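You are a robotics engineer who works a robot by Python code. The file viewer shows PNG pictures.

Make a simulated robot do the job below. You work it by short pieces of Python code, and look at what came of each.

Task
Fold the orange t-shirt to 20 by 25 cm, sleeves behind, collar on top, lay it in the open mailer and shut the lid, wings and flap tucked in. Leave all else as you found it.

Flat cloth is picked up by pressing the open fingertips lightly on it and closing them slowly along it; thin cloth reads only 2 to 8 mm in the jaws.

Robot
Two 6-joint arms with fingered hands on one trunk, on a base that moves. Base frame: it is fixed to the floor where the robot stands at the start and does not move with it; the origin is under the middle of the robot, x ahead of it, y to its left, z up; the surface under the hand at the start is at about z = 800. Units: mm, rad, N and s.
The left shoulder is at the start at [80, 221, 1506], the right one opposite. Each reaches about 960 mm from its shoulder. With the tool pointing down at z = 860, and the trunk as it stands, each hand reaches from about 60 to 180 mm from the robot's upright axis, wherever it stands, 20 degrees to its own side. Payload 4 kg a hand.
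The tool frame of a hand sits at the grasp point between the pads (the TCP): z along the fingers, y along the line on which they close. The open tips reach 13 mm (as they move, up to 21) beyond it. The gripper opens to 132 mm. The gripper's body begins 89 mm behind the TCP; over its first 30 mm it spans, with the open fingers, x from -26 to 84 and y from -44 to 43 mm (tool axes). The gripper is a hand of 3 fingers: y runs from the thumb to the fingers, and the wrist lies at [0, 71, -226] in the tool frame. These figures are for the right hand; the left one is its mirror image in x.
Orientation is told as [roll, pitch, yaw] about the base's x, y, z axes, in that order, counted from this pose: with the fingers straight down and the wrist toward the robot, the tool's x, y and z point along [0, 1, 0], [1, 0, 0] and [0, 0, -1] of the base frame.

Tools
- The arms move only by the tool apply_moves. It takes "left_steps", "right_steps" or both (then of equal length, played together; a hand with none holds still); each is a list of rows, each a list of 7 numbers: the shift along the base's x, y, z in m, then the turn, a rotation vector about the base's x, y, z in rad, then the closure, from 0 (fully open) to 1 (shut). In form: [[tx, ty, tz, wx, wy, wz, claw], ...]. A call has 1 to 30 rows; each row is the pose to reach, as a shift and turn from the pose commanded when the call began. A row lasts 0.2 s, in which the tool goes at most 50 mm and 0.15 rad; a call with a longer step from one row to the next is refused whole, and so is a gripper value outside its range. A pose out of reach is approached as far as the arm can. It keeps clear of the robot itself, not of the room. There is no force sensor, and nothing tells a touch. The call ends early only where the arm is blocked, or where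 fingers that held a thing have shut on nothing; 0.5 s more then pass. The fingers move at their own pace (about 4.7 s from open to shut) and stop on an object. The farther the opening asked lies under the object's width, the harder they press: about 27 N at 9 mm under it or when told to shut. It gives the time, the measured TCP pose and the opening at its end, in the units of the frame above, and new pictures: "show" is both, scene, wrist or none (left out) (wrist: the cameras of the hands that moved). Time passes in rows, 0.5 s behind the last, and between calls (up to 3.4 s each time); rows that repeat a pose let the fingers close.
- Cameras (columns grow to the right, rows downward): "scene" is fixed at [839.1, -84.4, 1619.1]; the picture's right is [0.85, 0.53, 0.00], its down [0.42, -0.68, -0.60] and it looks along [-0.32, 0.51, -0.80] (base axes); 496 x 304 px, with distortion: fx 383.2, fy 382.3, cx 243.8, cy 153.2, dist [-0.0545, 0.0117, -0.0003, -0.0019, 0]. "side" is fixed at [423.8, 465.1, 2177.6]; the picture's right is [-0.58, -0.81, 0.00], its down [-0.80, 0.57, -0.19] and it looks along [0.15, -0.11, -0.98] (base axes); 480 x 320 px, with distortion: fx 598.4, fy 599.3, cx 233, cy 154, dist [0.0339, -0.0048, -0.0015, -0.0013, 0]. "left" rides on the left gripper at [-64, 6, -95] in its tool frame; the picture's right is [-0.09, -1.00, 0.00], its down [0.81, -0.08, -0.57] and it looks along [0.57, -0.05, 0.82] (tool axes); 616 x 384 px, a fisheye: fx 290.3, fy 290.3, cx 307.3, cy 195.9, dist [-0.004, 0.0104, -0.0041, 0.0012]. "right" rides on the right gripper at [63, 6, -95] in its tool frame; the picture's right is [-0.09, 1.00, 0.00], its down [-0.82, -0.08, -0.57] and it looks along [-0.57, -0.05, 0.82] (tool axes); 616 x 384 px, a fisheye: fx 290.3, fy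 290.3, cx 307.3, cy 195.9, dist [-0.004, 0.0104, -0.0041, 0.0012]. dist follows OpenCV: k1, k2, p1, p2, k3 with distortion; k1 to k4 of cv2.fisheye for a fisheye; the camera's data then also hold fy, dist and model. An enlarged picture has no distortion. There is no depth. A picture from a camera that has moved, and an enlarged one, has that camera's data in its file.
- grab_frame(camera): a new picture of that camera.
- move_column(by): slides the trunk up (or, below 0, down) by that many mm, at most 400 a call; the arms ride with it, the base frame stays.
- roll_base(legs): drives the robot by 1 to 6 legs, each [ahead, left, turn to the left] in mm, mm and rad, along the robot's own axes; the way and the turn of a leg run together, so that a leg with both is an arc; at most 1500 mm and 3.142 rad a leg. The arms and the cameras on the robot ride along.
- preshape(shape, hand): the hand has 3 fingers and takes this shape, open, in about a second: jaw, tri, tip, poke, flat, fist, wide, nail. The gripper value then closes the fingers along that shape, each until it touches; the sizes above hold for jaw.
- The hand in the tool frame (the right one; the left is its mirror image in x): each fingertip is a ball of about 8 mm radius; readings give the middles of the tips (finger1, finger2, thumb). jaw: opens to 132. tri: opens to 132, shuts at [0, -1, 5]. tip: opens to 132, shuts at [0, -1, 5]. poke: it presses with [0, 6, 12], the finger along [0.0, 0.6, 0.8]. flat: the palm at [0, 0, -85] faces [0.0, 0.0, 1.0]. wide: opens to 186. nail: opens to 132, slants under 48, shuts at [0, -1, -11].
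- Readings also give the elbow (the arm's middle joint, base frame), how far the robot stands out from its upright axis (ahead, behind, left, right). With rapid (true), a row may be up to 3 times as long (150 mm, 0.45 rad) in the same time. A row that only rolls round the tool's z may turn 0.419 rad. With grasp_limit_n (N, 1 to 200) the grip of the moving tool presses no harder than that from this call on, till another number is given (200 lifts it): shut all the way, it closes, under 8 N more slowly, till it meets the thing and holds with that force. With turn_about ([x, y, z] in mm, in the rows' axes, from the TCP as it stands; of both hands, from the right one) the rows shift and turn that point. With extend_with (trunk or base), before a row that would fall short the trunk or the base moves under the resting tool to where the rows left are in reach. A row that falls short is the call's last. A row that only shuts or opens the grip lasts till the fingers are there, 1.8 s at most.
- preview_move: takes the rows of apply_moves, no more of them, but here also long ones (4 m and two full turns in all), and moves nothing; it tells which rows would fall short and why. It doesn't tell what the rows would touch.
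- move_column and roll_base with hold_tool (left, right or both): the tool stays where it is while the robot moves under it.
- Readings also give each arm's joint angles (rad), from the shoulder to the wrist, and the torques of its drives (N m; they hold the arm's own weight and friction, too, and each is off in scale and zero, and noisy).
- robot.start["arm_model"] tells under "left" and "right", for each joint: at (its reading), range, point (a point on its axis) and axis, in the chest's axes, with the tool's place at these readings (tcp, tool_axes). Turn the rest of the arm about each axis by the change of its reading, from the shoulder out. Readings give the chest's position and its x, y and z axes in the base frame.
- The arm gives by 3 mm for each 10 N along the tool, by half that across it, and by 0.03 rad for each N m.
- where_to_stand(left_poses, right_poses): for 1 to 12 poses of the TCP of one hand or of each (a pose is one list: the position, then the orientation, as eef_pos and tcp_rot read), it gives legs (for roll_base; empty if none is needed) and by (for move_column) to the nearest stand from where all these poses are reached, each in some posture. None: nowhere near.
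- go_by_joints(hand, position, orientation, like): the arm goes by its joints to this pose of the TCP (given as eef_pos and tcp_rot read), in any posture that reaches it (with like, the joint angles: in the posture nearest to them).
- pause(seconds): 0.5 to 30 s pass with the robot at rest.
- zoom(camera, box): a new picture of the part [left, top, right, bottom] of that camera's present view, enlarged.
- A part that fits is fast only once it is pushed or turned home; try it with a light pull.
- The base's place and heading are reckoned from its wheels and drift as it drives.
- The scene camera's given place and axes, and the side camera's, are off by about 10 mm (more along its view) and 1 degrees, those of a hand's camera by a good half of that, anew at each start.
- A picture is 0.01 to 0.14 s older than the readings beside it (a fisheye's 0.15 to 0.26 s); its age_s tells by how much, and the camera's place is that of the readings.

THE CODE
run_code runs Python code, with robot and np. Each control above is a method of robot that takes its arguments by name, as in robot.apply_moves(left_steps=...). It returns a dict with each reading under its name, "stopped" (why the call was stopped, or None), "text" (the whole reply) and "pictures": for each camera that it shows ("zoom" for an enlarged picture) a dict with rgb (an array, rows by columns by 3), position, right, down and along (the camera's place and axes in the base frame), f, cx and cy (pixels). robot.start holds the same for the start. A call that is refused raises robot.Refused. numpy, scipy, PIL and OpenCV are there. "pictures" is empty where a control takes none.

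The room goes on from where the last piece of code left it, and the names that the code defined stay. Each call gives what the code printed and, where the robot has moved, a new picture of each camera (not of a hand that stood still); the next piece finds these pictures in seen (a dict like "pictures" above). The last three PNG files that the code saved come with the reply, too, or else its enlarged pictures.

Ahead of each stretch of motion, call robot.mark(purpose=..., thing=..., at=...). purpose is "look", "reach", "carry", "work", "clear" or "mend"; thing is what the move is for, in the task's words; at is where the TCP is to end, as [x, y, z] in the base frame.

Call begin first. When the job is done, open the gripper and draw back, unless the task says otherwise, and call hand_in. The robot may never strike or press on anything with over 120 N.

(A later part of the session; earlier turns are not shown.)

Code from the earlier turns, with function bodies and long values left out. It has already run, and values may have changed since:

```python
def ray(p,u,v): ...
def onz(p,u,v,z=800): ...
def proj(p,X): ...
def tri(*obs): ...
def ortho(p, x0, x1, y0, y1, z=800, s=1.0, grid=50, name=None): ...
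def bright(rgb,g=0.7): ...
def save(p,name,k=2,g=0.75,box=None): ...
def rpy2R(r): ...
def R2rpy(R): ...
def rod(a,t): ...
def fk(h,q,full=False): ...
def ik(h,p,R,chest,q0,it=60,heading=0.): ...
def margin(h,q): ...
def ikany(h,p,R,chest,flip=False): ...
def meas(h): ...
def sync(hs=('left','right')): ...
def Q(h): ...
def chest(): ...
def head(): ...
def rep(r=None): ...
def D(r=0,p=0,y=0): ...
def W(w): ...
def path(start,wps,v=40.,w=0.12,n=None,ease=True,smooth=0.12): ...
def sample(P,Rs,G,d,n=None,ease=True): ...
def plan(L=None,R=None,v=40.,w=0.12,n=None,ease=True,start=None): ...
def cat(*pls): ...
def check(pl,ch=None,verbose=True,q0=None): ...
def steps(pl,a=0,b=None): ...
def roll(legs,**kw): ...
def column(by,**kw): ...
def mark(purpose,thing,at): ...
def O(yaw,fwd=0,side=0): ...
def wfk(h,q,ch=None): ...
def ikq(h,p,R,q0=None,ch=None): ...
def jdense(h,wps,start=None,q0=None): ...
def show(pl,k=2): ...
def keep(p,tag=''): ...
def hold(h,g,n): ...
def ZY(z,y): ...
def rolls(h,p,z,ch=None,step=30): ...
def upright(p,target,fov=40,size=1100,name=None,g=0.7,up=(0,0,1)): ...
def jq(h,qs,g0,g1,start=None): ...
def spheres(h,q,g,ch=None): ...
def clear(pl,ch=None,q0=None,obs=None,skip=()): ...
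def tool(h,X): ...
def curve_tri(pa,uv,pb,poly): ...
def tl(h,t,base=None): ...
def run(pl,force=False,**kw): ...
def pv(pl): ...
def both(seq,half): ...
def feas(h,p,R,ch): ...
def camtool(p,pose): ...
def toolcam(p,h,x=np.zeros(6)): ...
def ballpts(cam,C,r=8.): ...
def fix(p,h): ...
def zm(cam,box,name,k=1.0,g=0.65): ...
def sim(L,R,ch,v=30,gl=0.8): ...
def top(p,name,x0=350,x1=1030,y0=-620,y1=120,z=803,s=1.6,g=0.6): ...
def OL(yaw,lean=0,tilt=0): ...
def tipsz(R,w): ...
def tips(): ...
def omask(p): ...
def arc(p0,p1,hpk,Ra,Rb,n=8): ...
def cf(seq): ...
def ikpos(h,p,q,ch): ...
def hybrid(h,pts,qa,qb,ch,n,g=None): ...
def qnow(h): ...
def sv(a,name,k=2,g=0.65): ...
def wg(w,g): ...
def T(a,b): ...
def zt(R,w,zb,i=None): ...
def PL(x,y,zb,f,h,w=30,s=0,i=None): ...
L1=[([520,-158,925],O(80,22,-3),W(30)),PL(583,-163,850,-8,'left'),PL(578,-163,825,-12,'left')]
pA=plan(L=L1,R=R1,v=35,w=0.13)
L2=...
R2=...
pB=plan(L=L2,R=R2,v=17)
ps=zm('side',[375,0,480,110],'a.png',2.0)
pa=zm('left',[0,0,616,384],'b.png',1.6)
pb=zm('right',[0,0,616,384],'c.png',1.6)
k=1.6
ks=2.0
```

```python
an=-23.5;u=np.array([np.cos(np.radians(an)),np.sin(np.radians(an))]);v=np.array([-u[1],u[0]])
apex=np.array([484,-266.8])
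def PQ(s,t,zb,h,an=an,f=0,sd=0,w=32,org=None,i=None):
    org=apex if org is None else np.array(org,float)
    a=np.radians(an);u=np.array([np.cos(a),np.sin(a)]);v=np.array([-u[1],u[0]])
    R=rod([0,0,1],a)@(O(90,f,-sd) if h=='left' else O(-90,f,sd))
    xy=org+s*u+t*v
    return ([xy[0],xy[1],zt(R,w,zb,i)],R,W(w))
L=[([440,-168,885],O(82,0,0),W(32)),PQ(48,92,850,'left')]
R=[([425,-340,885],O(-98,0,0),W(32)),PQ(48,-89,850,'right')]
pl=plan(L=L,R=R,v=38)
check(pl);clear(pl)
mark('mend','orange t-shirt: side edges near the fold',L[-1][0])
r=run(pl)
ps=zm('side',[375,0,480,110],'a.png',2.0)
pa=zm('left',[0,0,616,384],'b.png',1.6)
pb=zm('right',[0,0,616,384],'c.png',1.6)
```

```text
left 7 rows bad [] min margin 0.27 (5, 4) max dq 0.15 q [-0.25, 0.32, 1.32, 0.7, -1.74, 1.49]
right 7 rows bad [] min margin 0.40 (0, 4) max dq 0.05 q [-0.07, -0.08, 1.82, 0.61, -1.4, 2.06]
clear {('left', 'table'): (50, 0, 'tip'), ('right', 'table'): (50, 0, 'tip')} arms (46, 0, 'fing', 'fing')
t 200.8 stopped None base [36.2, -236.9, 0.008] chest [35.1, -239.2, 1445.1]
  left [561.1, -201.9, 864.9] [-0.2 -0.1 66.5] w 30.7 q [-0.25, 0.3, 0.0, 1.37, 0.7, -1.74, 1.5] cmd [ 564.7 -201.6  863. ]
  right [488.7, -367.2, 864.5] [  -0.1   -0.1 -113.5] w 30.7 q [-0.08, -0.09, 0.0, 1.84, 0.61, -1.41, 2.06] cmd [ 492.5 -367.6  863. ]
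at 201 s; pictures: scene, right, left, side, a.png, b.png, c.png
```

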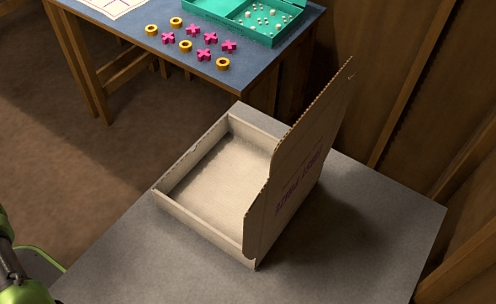

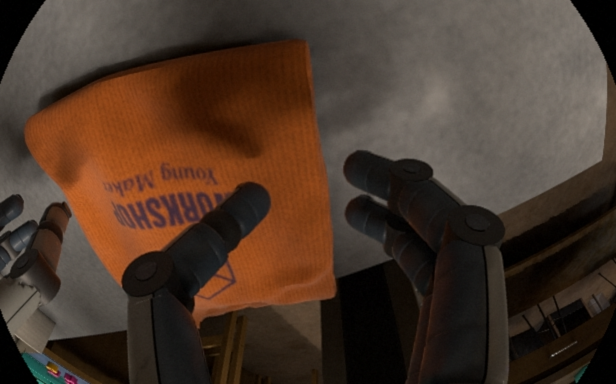

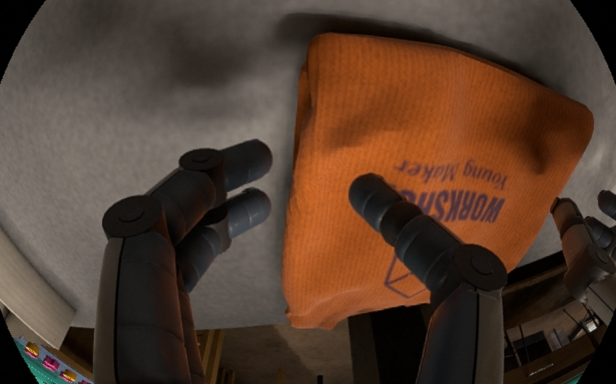

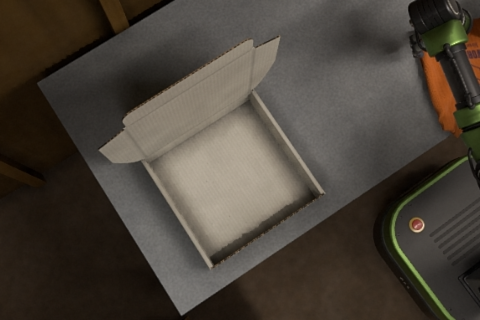

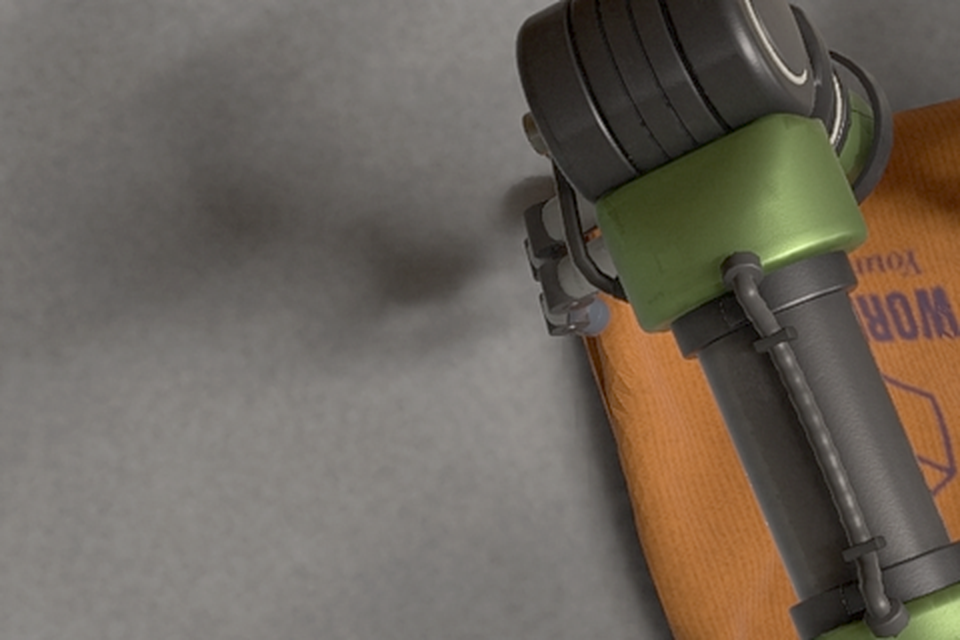

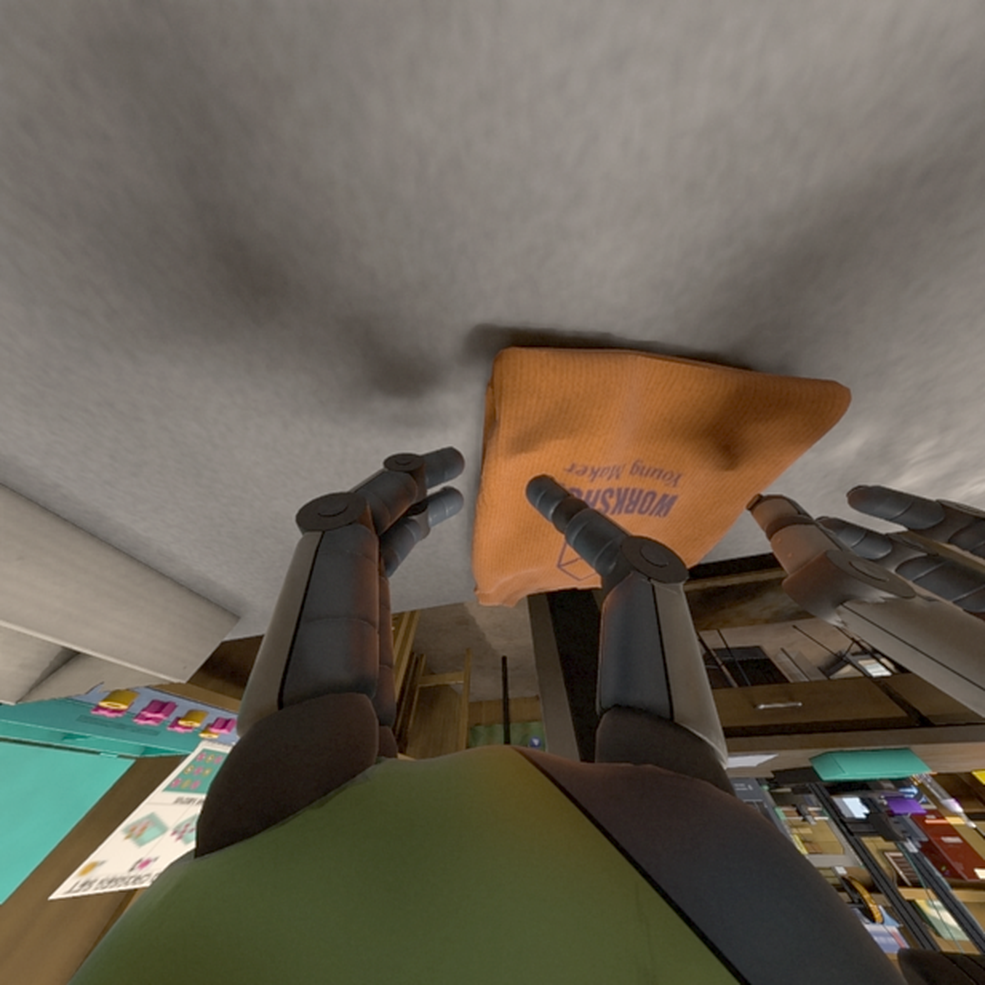

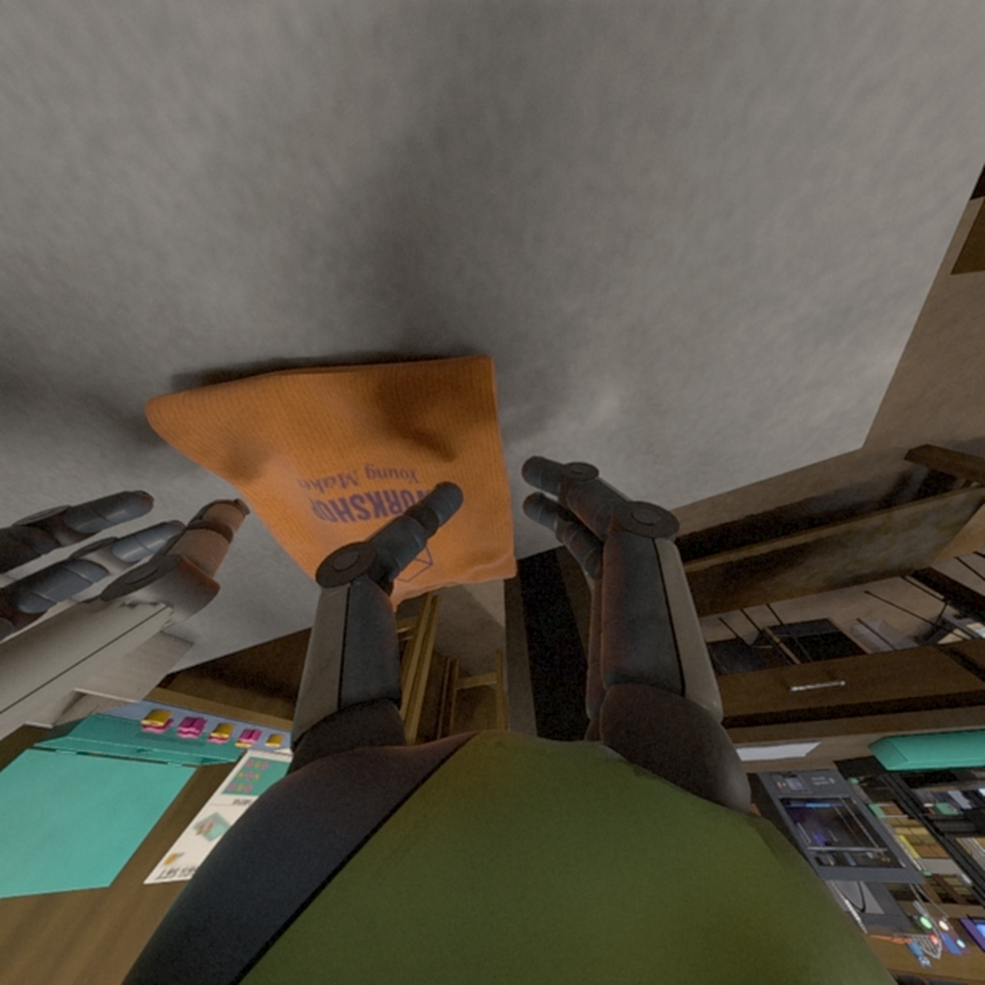

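```python
k=1.6
def st(X): return np.round([ (X[:2]-apex)@u,(X[:2]-apex)@v,X[2]],1)
for nm,a,b in (('foldL',(505,348),(148,405)),('foldR',(848,390),(492,358)),('Y',(680,472),(415,472)),('r',(567,468),(300,483)),('kink',(637,353),(300,369))):
    X,e=T(a,b);print(nm,X,st(X),e)
for (uu,vv) in ((495,370),(486,400),(484,440),(478,490),(474,550)): print('L edge',[st(onz(pa,uu/k,vv/k,z)).tolist() for z in (810,825)])
for (uu,vv) in ((494,365),(497,420),(508,480),(514,540)): print('R edge',[st(onz(pb,uu/k,vv/k,z)).tolist() for z in (810,825)])
za=zm('left',[240,10,420,190],'b.png',1.5)
zb=zm('right',[200,10,380,190],'c.png',1.5)
```

```text
foldL [ 614.9 -223.4  830.5] [102.7  92.  830.5] [2.4, 2.4]
foldR [ 540.6 -396.9  823.4] [103.8 -96.7 823.4] [0.9, 0.9]
Y [ 508.3 -317.9  821.6] [ 42.7 -37.2 821.6] [1.5, 1.5]
r [ 540.  -244.1  826.1] [ 42.3  43.1 826.1] [0.1, 0.1]
kink [ 590.1 -294.6  807.8] [108.4  16.8 807.8] [0.2, 0.2]
L edge [[93.0, 95.7, 810.0], [94.8, 95.9, 825.0]]
L edge [[76.1, 99.6, 810.0], [79.6, 99.4, 825.0]]
L edge [[49.9, 99.0, 810.0], [56.1, 98.9, 825.0]]
L edge [[8.1, 100.7, 810.0], [18.5, 100.4, 825.0]]
L edge [[-62.2, 100.6, 810.0], [-44.8, 100.4, 825.0]]
R edge [[100.0, -97.5, 810.0], [101.5, -97.5, 825.0]]
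R edge [[68.1, -96.6, 810.0], [72.8, -96.7, 825.0]]
R edge [[21.0, -101.4, 810.0], [30.4, -101.0, 825.0]]
R edge [[-45.8, -103.5, 810.0], [-29.7, -102.9, 825.0]]
at 201 s; pictures: b.png, c.png
```

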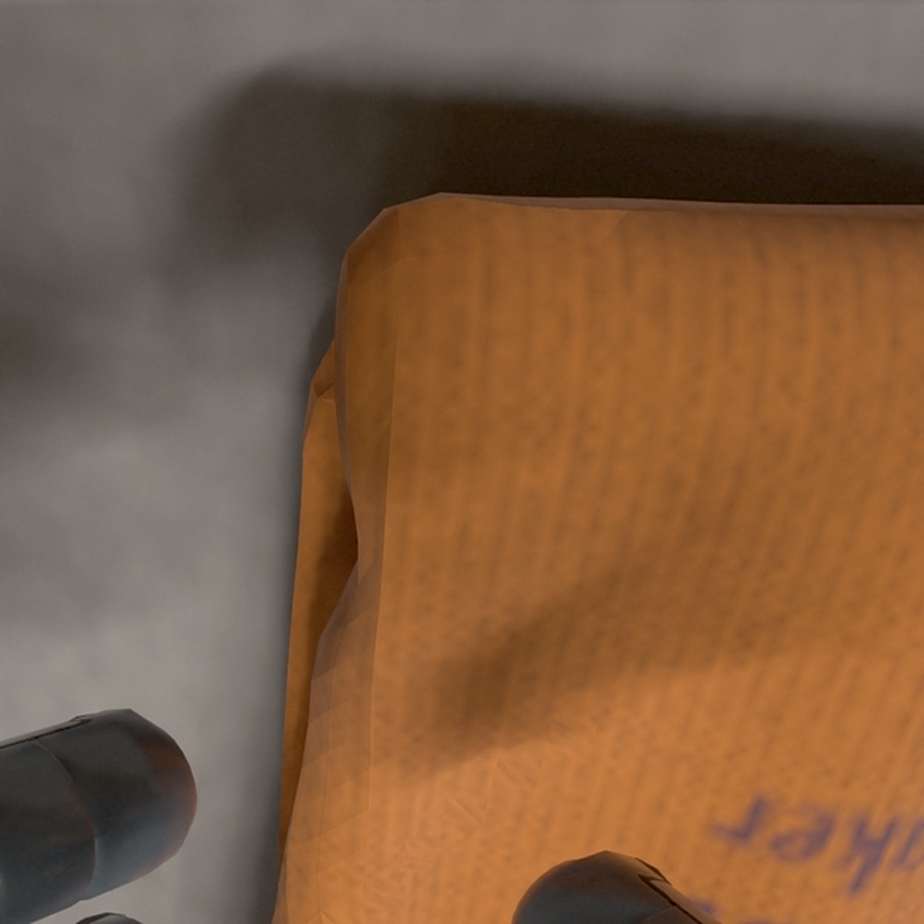

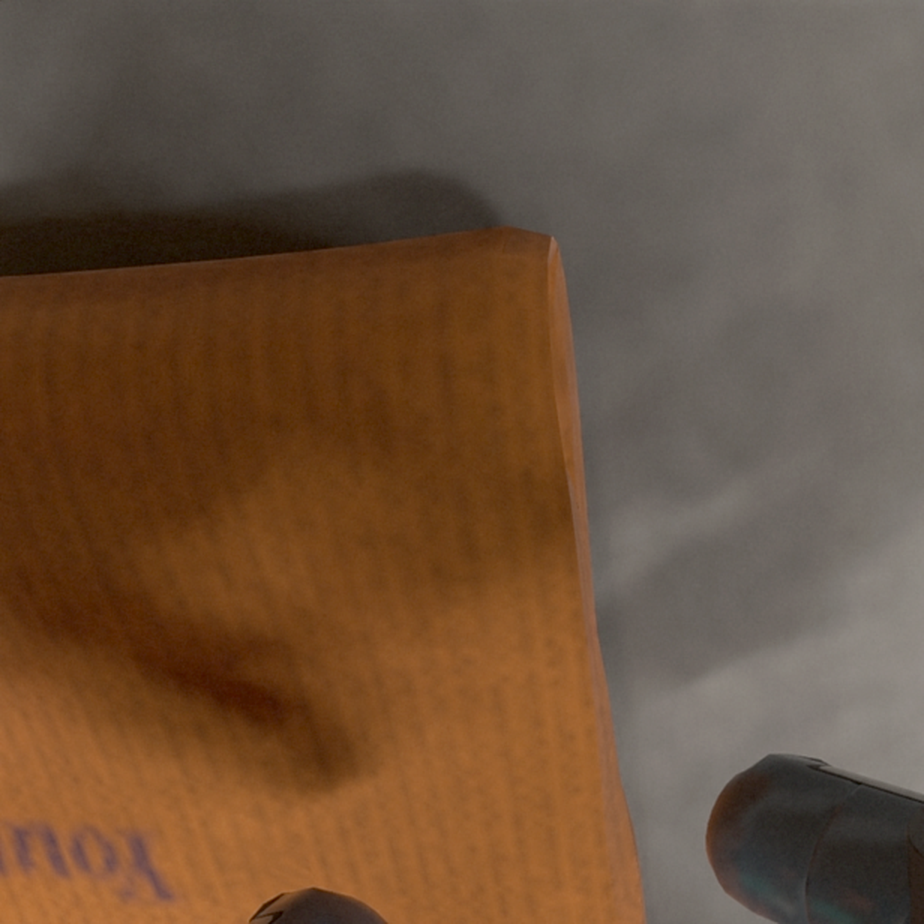

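```python
L=[PQ(47,87,828,'left',sd=4,w=36),PQ(47,86,812,'left',sd=4,w=36)]
R=[PQ(47,-89,827,'right',sd=4,w=36),PQ(47,-88,810,'right',sd=4,w=36)]
p1=plan(L=L,R=R,v=14)
def shut(w): return (w[0],w[1],1.0)
La=PQ(47,81,812.5,'left',sd=4,w=3);Ra=PQ(47,-83,810.5,'right',sd=4,w=3)
p2_=plan(L=[shut(La)],R=[shut(Ra)],n=8,ease=False,start=p1)
p3_=plan(L=[shut(La)],R=[shut(Ra)],n=2,ease=False,start=p2_)
pl=cat(p1,p2_,p3_);check(pl);clear(pl)
mark('mend','orange t-shirt: pinch the top layer at the new fold line',La[0])
r=run(pl);tips()
pa=zm('left',[0,0,616,384],'b.png',1.6)
pb=zm('right',[0,0,616,384],'c.png',1.6)
```

```text
left 15 rows bad [] min margin 0.28 (0, 4) max dq 0.06 q [-0.24, 0.33, 1.19, 0.76, -1.66, 1.4]
right 15 rows bad [] min margin 0.62 (0, 4) max dq 0.04 q [-0.05, -0.09, 1.7, 0.7, -1.28, 1.95]
clear {('left', 'table'): (12, 4, 'tip'), ('right', 'table'): (10, 4, 'tip')} arms (61, 4, 'fing', 'fing')
t 204.8 stopped None base [36.2, -236.9, 0.008] chest [35.1, -239.3, 1445.1]
  left [556.1, -211.6, 827.9] [-0.3  3.8 66.4] w 8.9 q [-0.24, 0.3, 0.0, 1.23, 0.76, -1.66, 1.42] cmd [ 559.4 -211.3  826.2]
  right [490.7, -361.7, 826.0] [   0.1    3.9 -113.5] w 6.6 q [-0.05, -0.11, 0.0, 1.73, 0.7, -1.29, 1.95] cmd [ 494.  -361.7  824.2]
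left [[-12.4, 6.4, 2.8], [12.0, 8.0, 3.7], [-0.9, -5.2, 0.3]] bottoms [816.7 815.6 819.9] tau [0.02, 12.91, 1.44, 6.58, 0.55, -0.11, 0.05]
right [[11.9, 6.7, 3.2], [-12.4, 7.1, 2.7], [0.0, -4.5, 0.0]] bottoms [814.4 814.8 818.3] tau [-0.81, 8.55, 0.12, 8.74, 0.54, 0.0, 0.08]
at 205 s; pictures: scene, right, left, side, b.png, c.png
```

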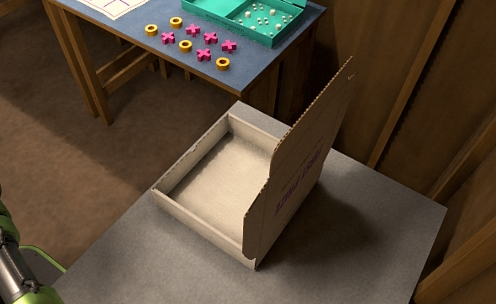

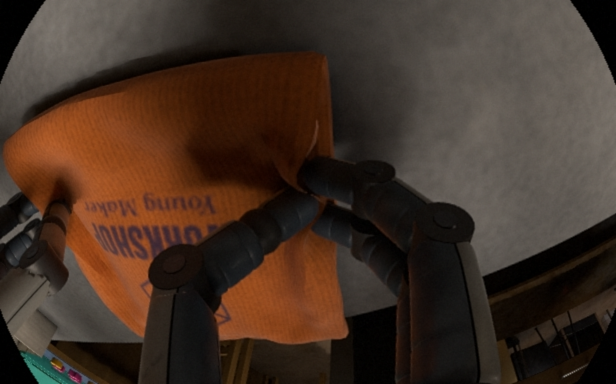

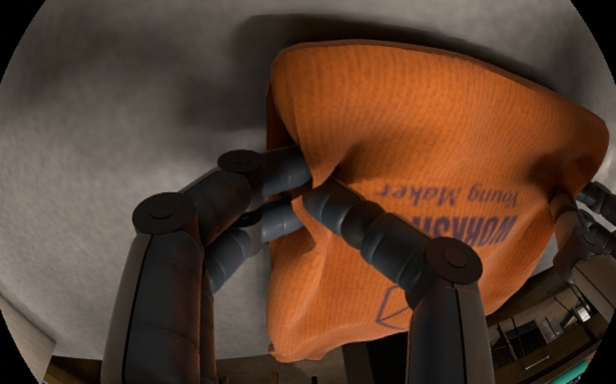

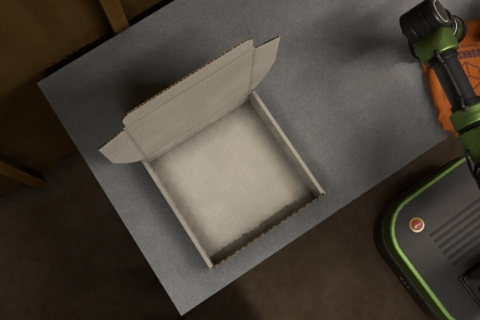

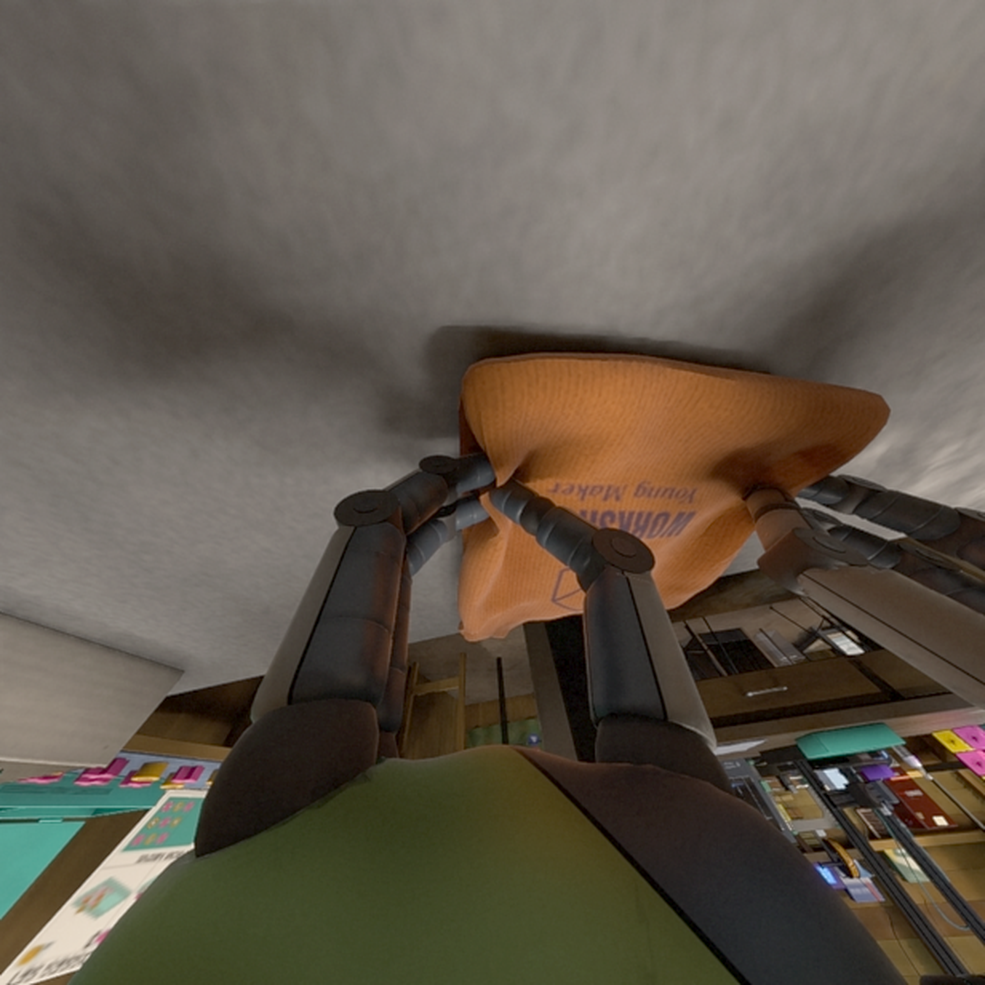

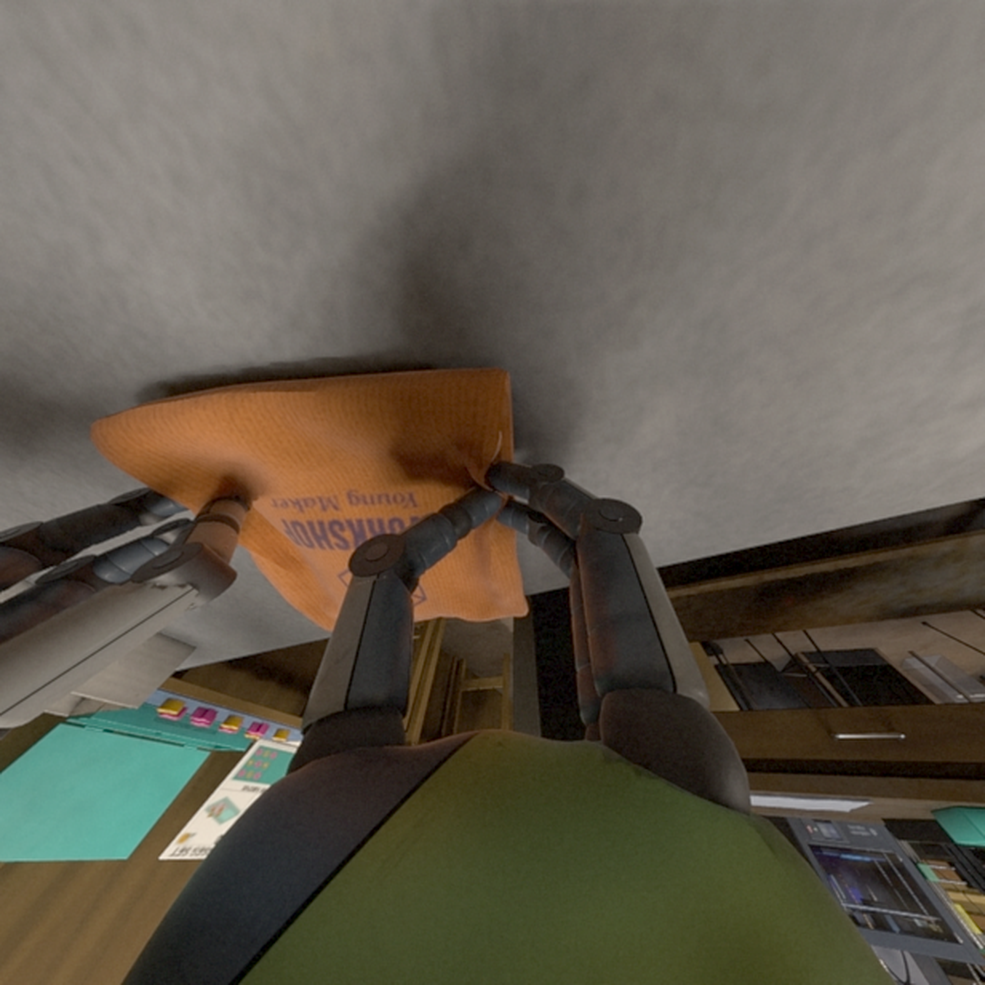

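```python
def BM(mx,my,z,an,f,sd=4,half=82,g=None):
    a=np.radians(an);v=np.array([-np.sin(a),np.cos(a)]);m=np.array([mx,my],float)
    Rz=rod([0,0,1],a)
    return ([*(m+half*v),z],Rz@O(90,f,-sd),g),([*(m-half*v),z],Rz@O(-90,f,sd),g)
def BMs(seq,**k):
    o=[BM(*s,**k) for s in seq];return [a for a,b in o],[b for a,b in o]
L,R=BMs([(538,-288,860,-20,10),(552,-278,930,-11,28),(560,-255,1010,0,42)])
pl=plan(L=L,R=R,v=24,w=0.1);check(pl);clear(pl);pv(pl)
mark('mend','orange t-shirt: lift at the new fold line and square it',L[-1][0])
r=run(pl)
ps=zm('side',[375,0,480,110],'a.png',2.0)
pa=zm('left',[0,0,616,384],'b.png',1.6)
pb=zm('right',[0,0,616,384],'c.png',1.6)
```

```text
left 12 rows bad [] min margin 0.36 (0, 4) max dq 0.12 q [-0.24, -0.16, 2.14, 0.63, -1.17, 1.56]
right 12 rows bad [] min margin 0.40 (11, 2) max dq 0.06 q [-0.13, -0.18, 2.16, 0.69, -1.22, 1.48]
clear {('left', 'table'): (18, 0, 'tip'), ('right', 'table'): (16, 0, 'tip')} arms (67, 7, 'fing', 'fing')
['every row is in reach']
t 207.7 stopped None base [36.2, -236.9, 0.008] chest [34.2, -238.9, 1445.1]
  left [557.0, -172.6, 1011.5] [-42.2   3.9  90.1] w 8.9 q [-0.25, -0.17, 0.0, 2.16, 0.62, -1.16, 1.57] cmd [ 560. -173. 1010.]
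  right [556.3, -336.5, 1011.5] [ 41.9   4.  -90.1] w 6.6 q [-0.14, -0.19, 0.0, 2.18, 0.69, -1.23, 1.49] cmd [ 560. -337. 1010.]
at 209 s; pictures: scene, right, left, side, a.png, b.png, c.png
```

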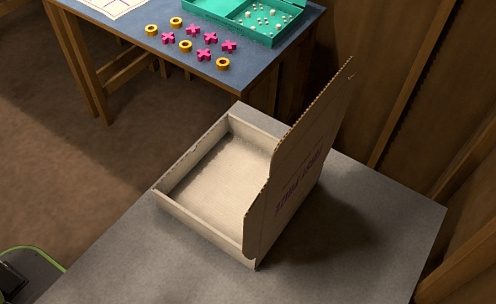

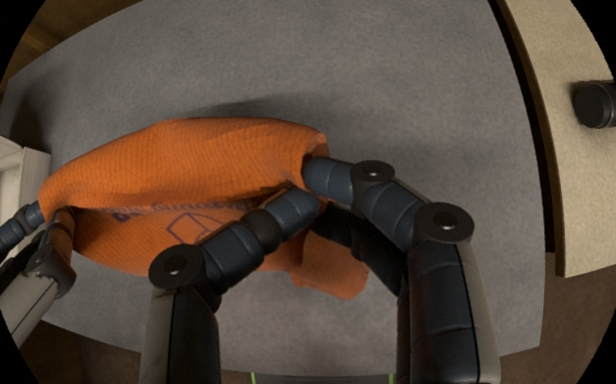

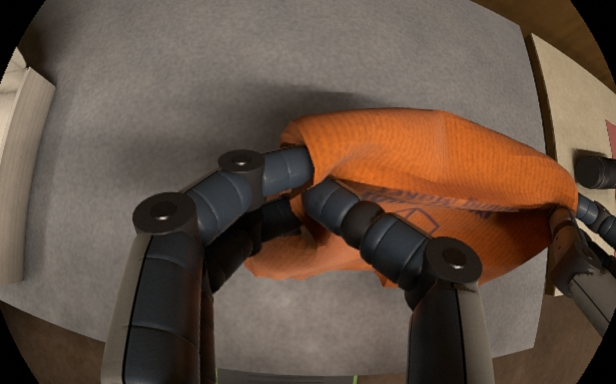

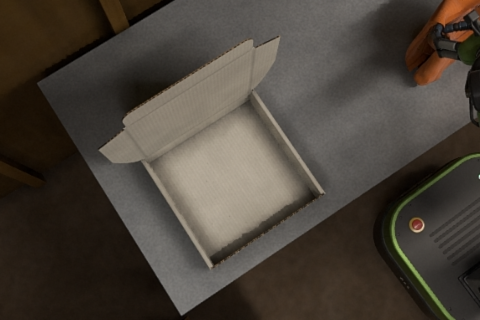

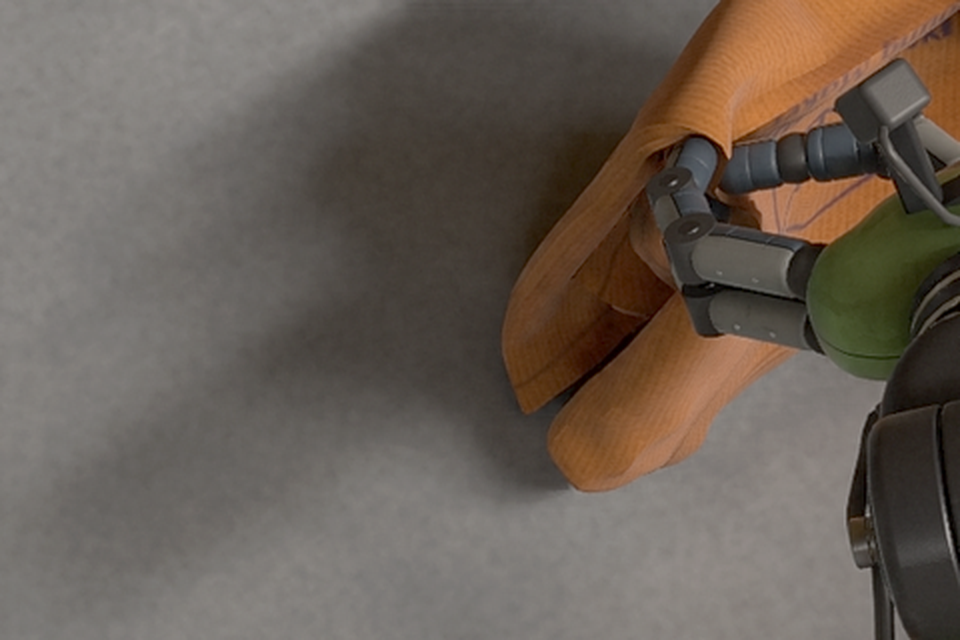

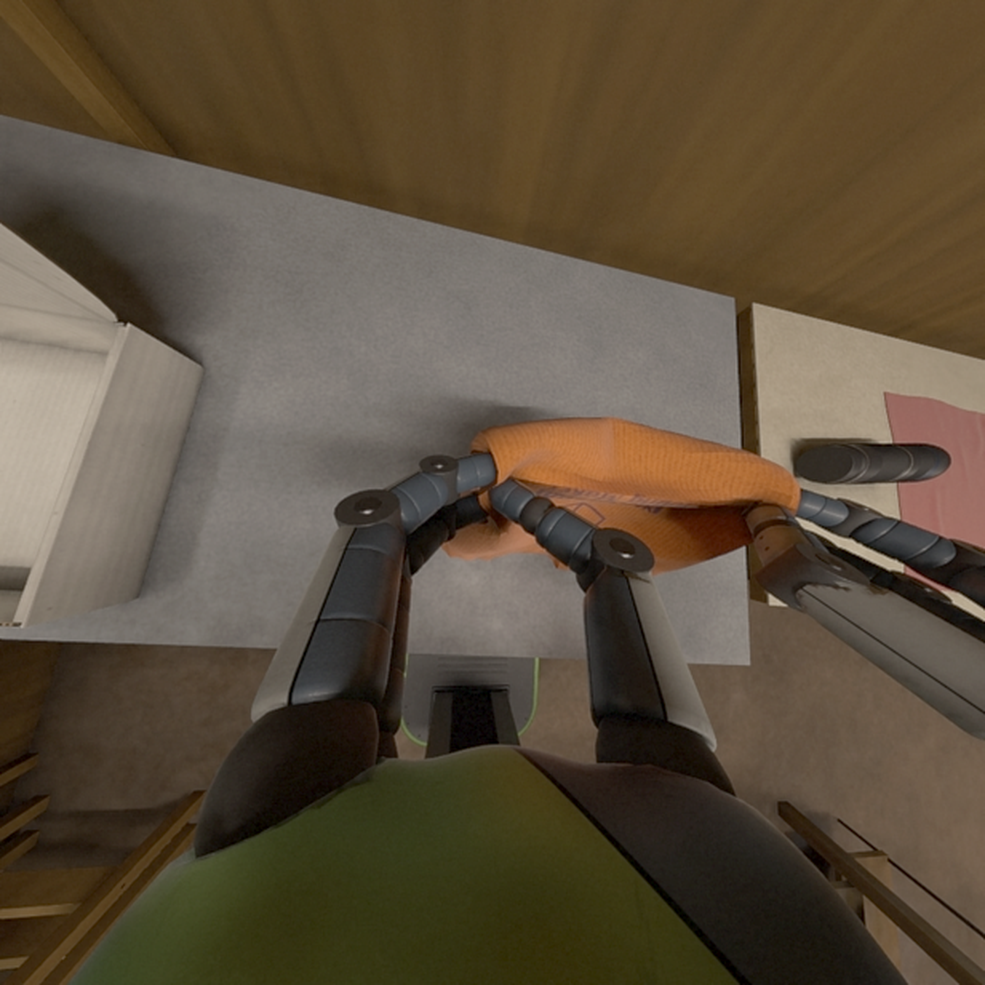

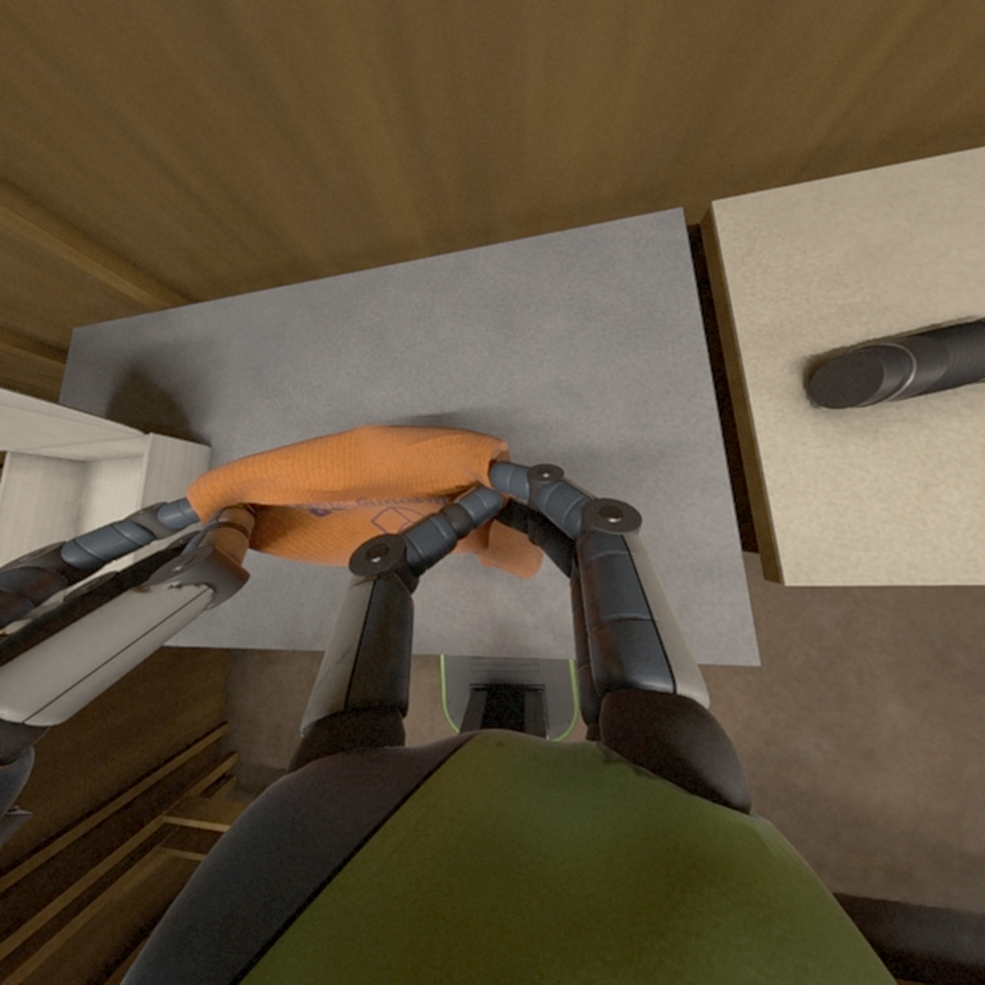

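```python
ks=2.0
for nm,(uu,vv) in dict(hem=(527,412),sh=(578,490),bulge=(503,340),b2=(548,440)).items():
    print(nm,[np.round(onz(ps,uu/ks,vv/ks,z)-[7,6,0],0).tolist() for z in (804,830,860)])
z1=zm('side',[398,0,478,92],'a.png',2.2,0.55)
za=zm('left',[220,170,420,330],'b.png',1.3,0.5)
zb=zm('right',[200,170,400,330],'c.png',1.3,0.5)
```

```text
hem [[550.0, -156.0, 804.0], [548.0, -144.0, 830.0], [545.0, -131.0, 860.0]]
sh [[512.0, -152.0, 804.0], [510.0, -140.0, 830.0], [508.0, -127.0, 860.0]]
bulge [[580.0, -167.0, 804.0], [577.0, -156.0, 830.0], [574.0, -142.0, 860.0]]
b2 [[536.0, -155.0, 804.0], [534.0, -144.0, 830.0], [531.0, -130.0, 860.0]]
at 209 s; pictures: a.png, b.png, c.png
```

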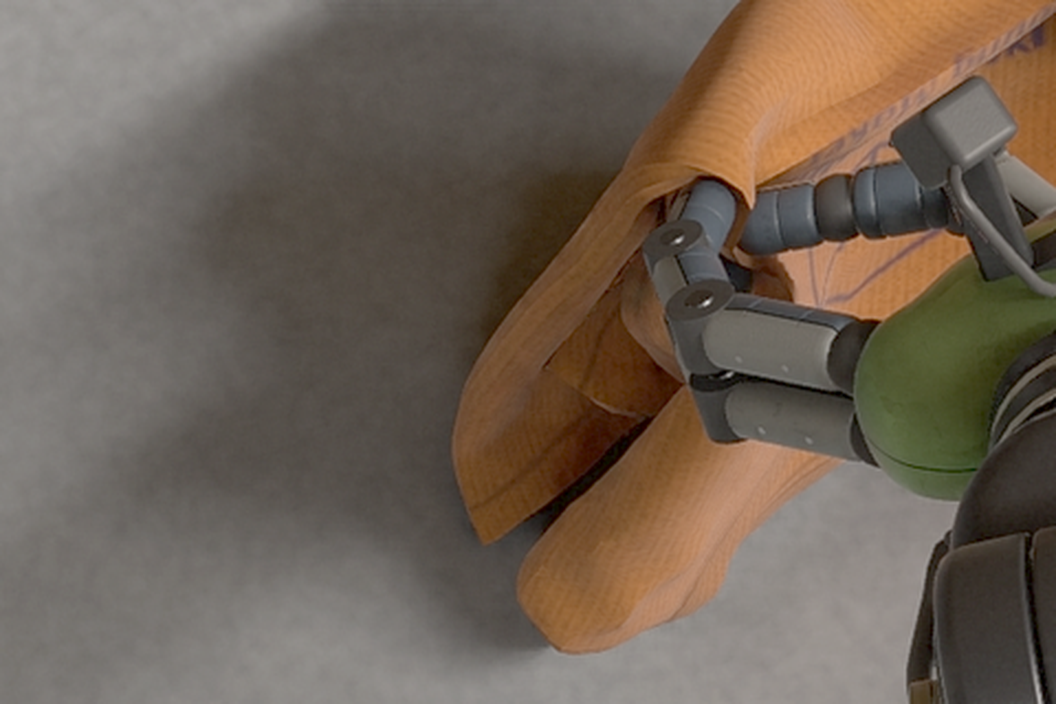

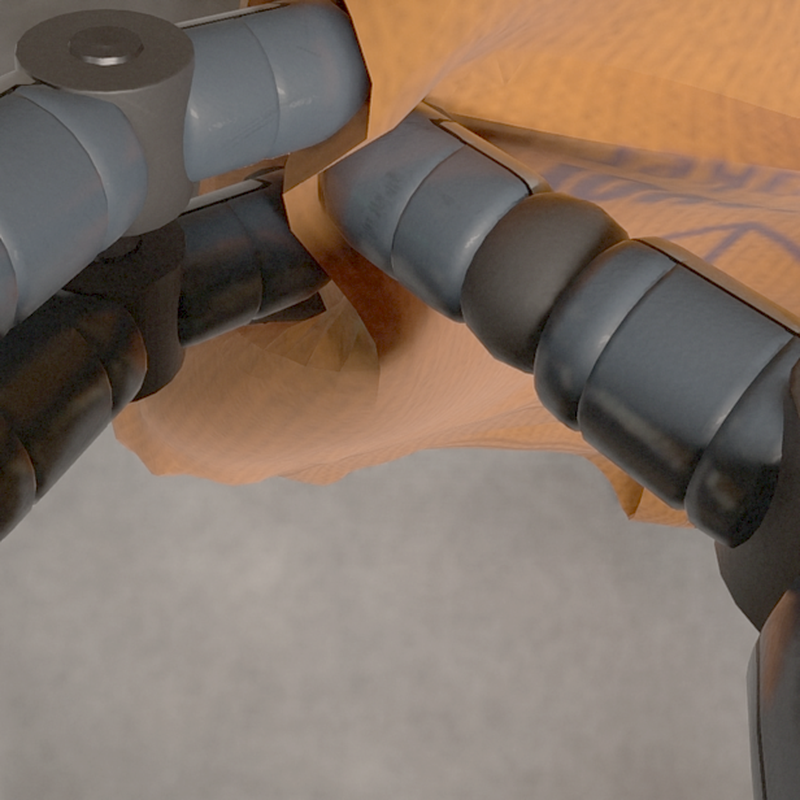

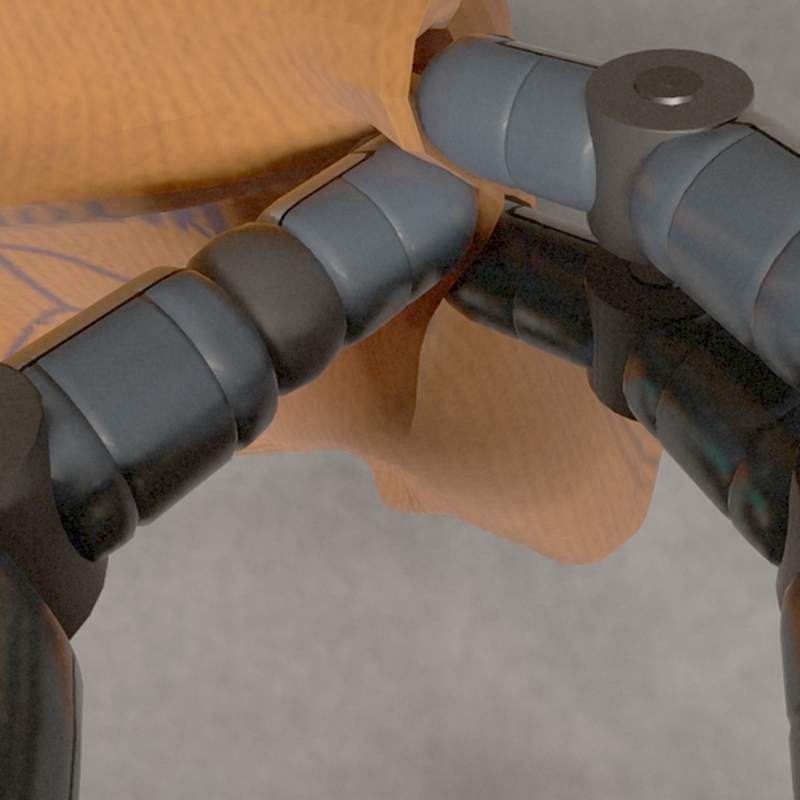

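```python
for xe,fe in ((775,25),(765,20),(760,15),(750,12)):
    L,R=BMs([(615,-255,995,0,42),(680,-255,950,0,36),(xe-35,-255,890,0,(36+fe)/2),(xe,-255,838,0,fe)])
    pl=plan(L=L,R=R,v=26,w=0.1);print(xe,fe);check(pl);pv(pl)
```

```text
775 25
left 13 rows bad [] min margin 0.45 (0, 2) max dq 0.19 q [-0.13, 0.65, 0.63, 0.91, -0.96, 1.12]
right 13 rows bad [] min margin 0.43 (0, 2) max dq 0.18 q [-0.06, 0.61, 0.7, 0.89, -1.02, 1.12]
['every row is in reach']
765 20
left 13 rows bad [] min margin 0.45 (0, 2) max dq 0.20 q [-0.13, 0.68, 0.6, 0.88, -1.02, 1.19]
right 13 rows bad [] min margin 0.43 (0, 2) max dq 0.19 q [-0.06, 0.64, 0.67, 0.86, -1.08, 1.19]
['every row is in reach']
760 15
left 13 rows bad [] min margin 0.43 (12, 2) max dq 0.24 q [-0.12, 0.76, 0.46, 0.87, -1.05, 1.21]
right 13 rows bad [] min margin 0.43 (0, 2) max dq 0.22 q [-0.06, 0.71, 0.56, 0.85, -1.12, 1.22]
['every row is in reach']
750 12
left 13 rows bad [] min margin 0.43 (12, 2) max dq 0.25 q [-0.12, 0.76, 0.47, 0.86, -1.1, 1.26]
right 13 rows bad [] min margin 0.43 (0, 2) max dq 0.23 q [-0.06, 0.71, 0.57, 0.84, -1.16, 1.26]
['every row is in reach']
at 209 s; pictures: scene, side
```

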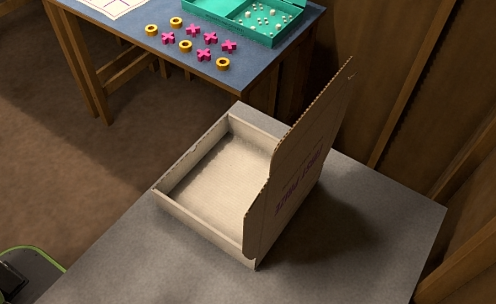

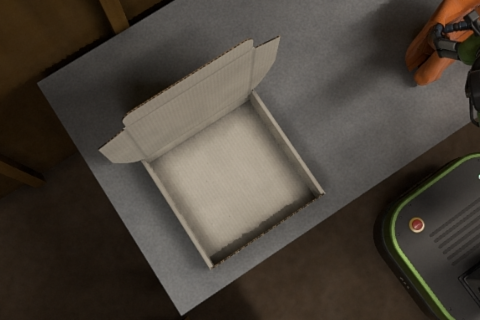

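```python
L,R=BMs([(615,-255,997,0,42),(682,-255,952,0,36),(740,-255,892,0,28),(772,-255,842,0,22)])
pl=plan(L=L,R=R,v=24,w=0.1);check(pl);clear(pl)
mark('mend','orange t-shirt: lay it down square with the fold shifted',L[-1][0])
r=run(pl)
ps=zm('side',[320,0,480,110],'a.png',2.0)
pa=zm('left',[0,0,616,384],'b.png',1.6)
pb=zm('right',[0,0,616,384],'c.png',1.6)
```

```text
left 14 rows bad [] min margin 0.45 (0, 2) max dq 0.19 q [-0.13, 0.67, 0.61, 0.88, -1.01, 1.17]
right 14 rows bad [] min margin 0.43 (0, 2) max dq 0.18 q [-0.06, 0.64, 0.68, 0.87, -1.06, 1.17]
clear {('left', 'table'): (24, 13, 'tip'), ('right', 'table'): (24, 13, 'tip')} arms (68, 7, 'fing', 'fing')
t 213.0 stopped None base [36.2, -236.9, 0.008] chest [37.4, -239.0, 1445.1]
  left [769.7, -173.0, 843.2] [-22.1   3.8  90.2] w 8.9 q [-0.13, 0.62, 0.0, 0.73, 0.85, -1.03, 1.23] cmd [ 772. -173.  842.]
  right [769.2, -336.5, 842.9] [ 22.1   4.  -90.3] w 6.6 q [-0.06, 0.59, 0.0, 0.77, 0.86, -1.09, 1.2] cmd [ 772. -337.  842.]
at 213 s; pictures: scene, right, left, side, a.png, b.png, c.png
```

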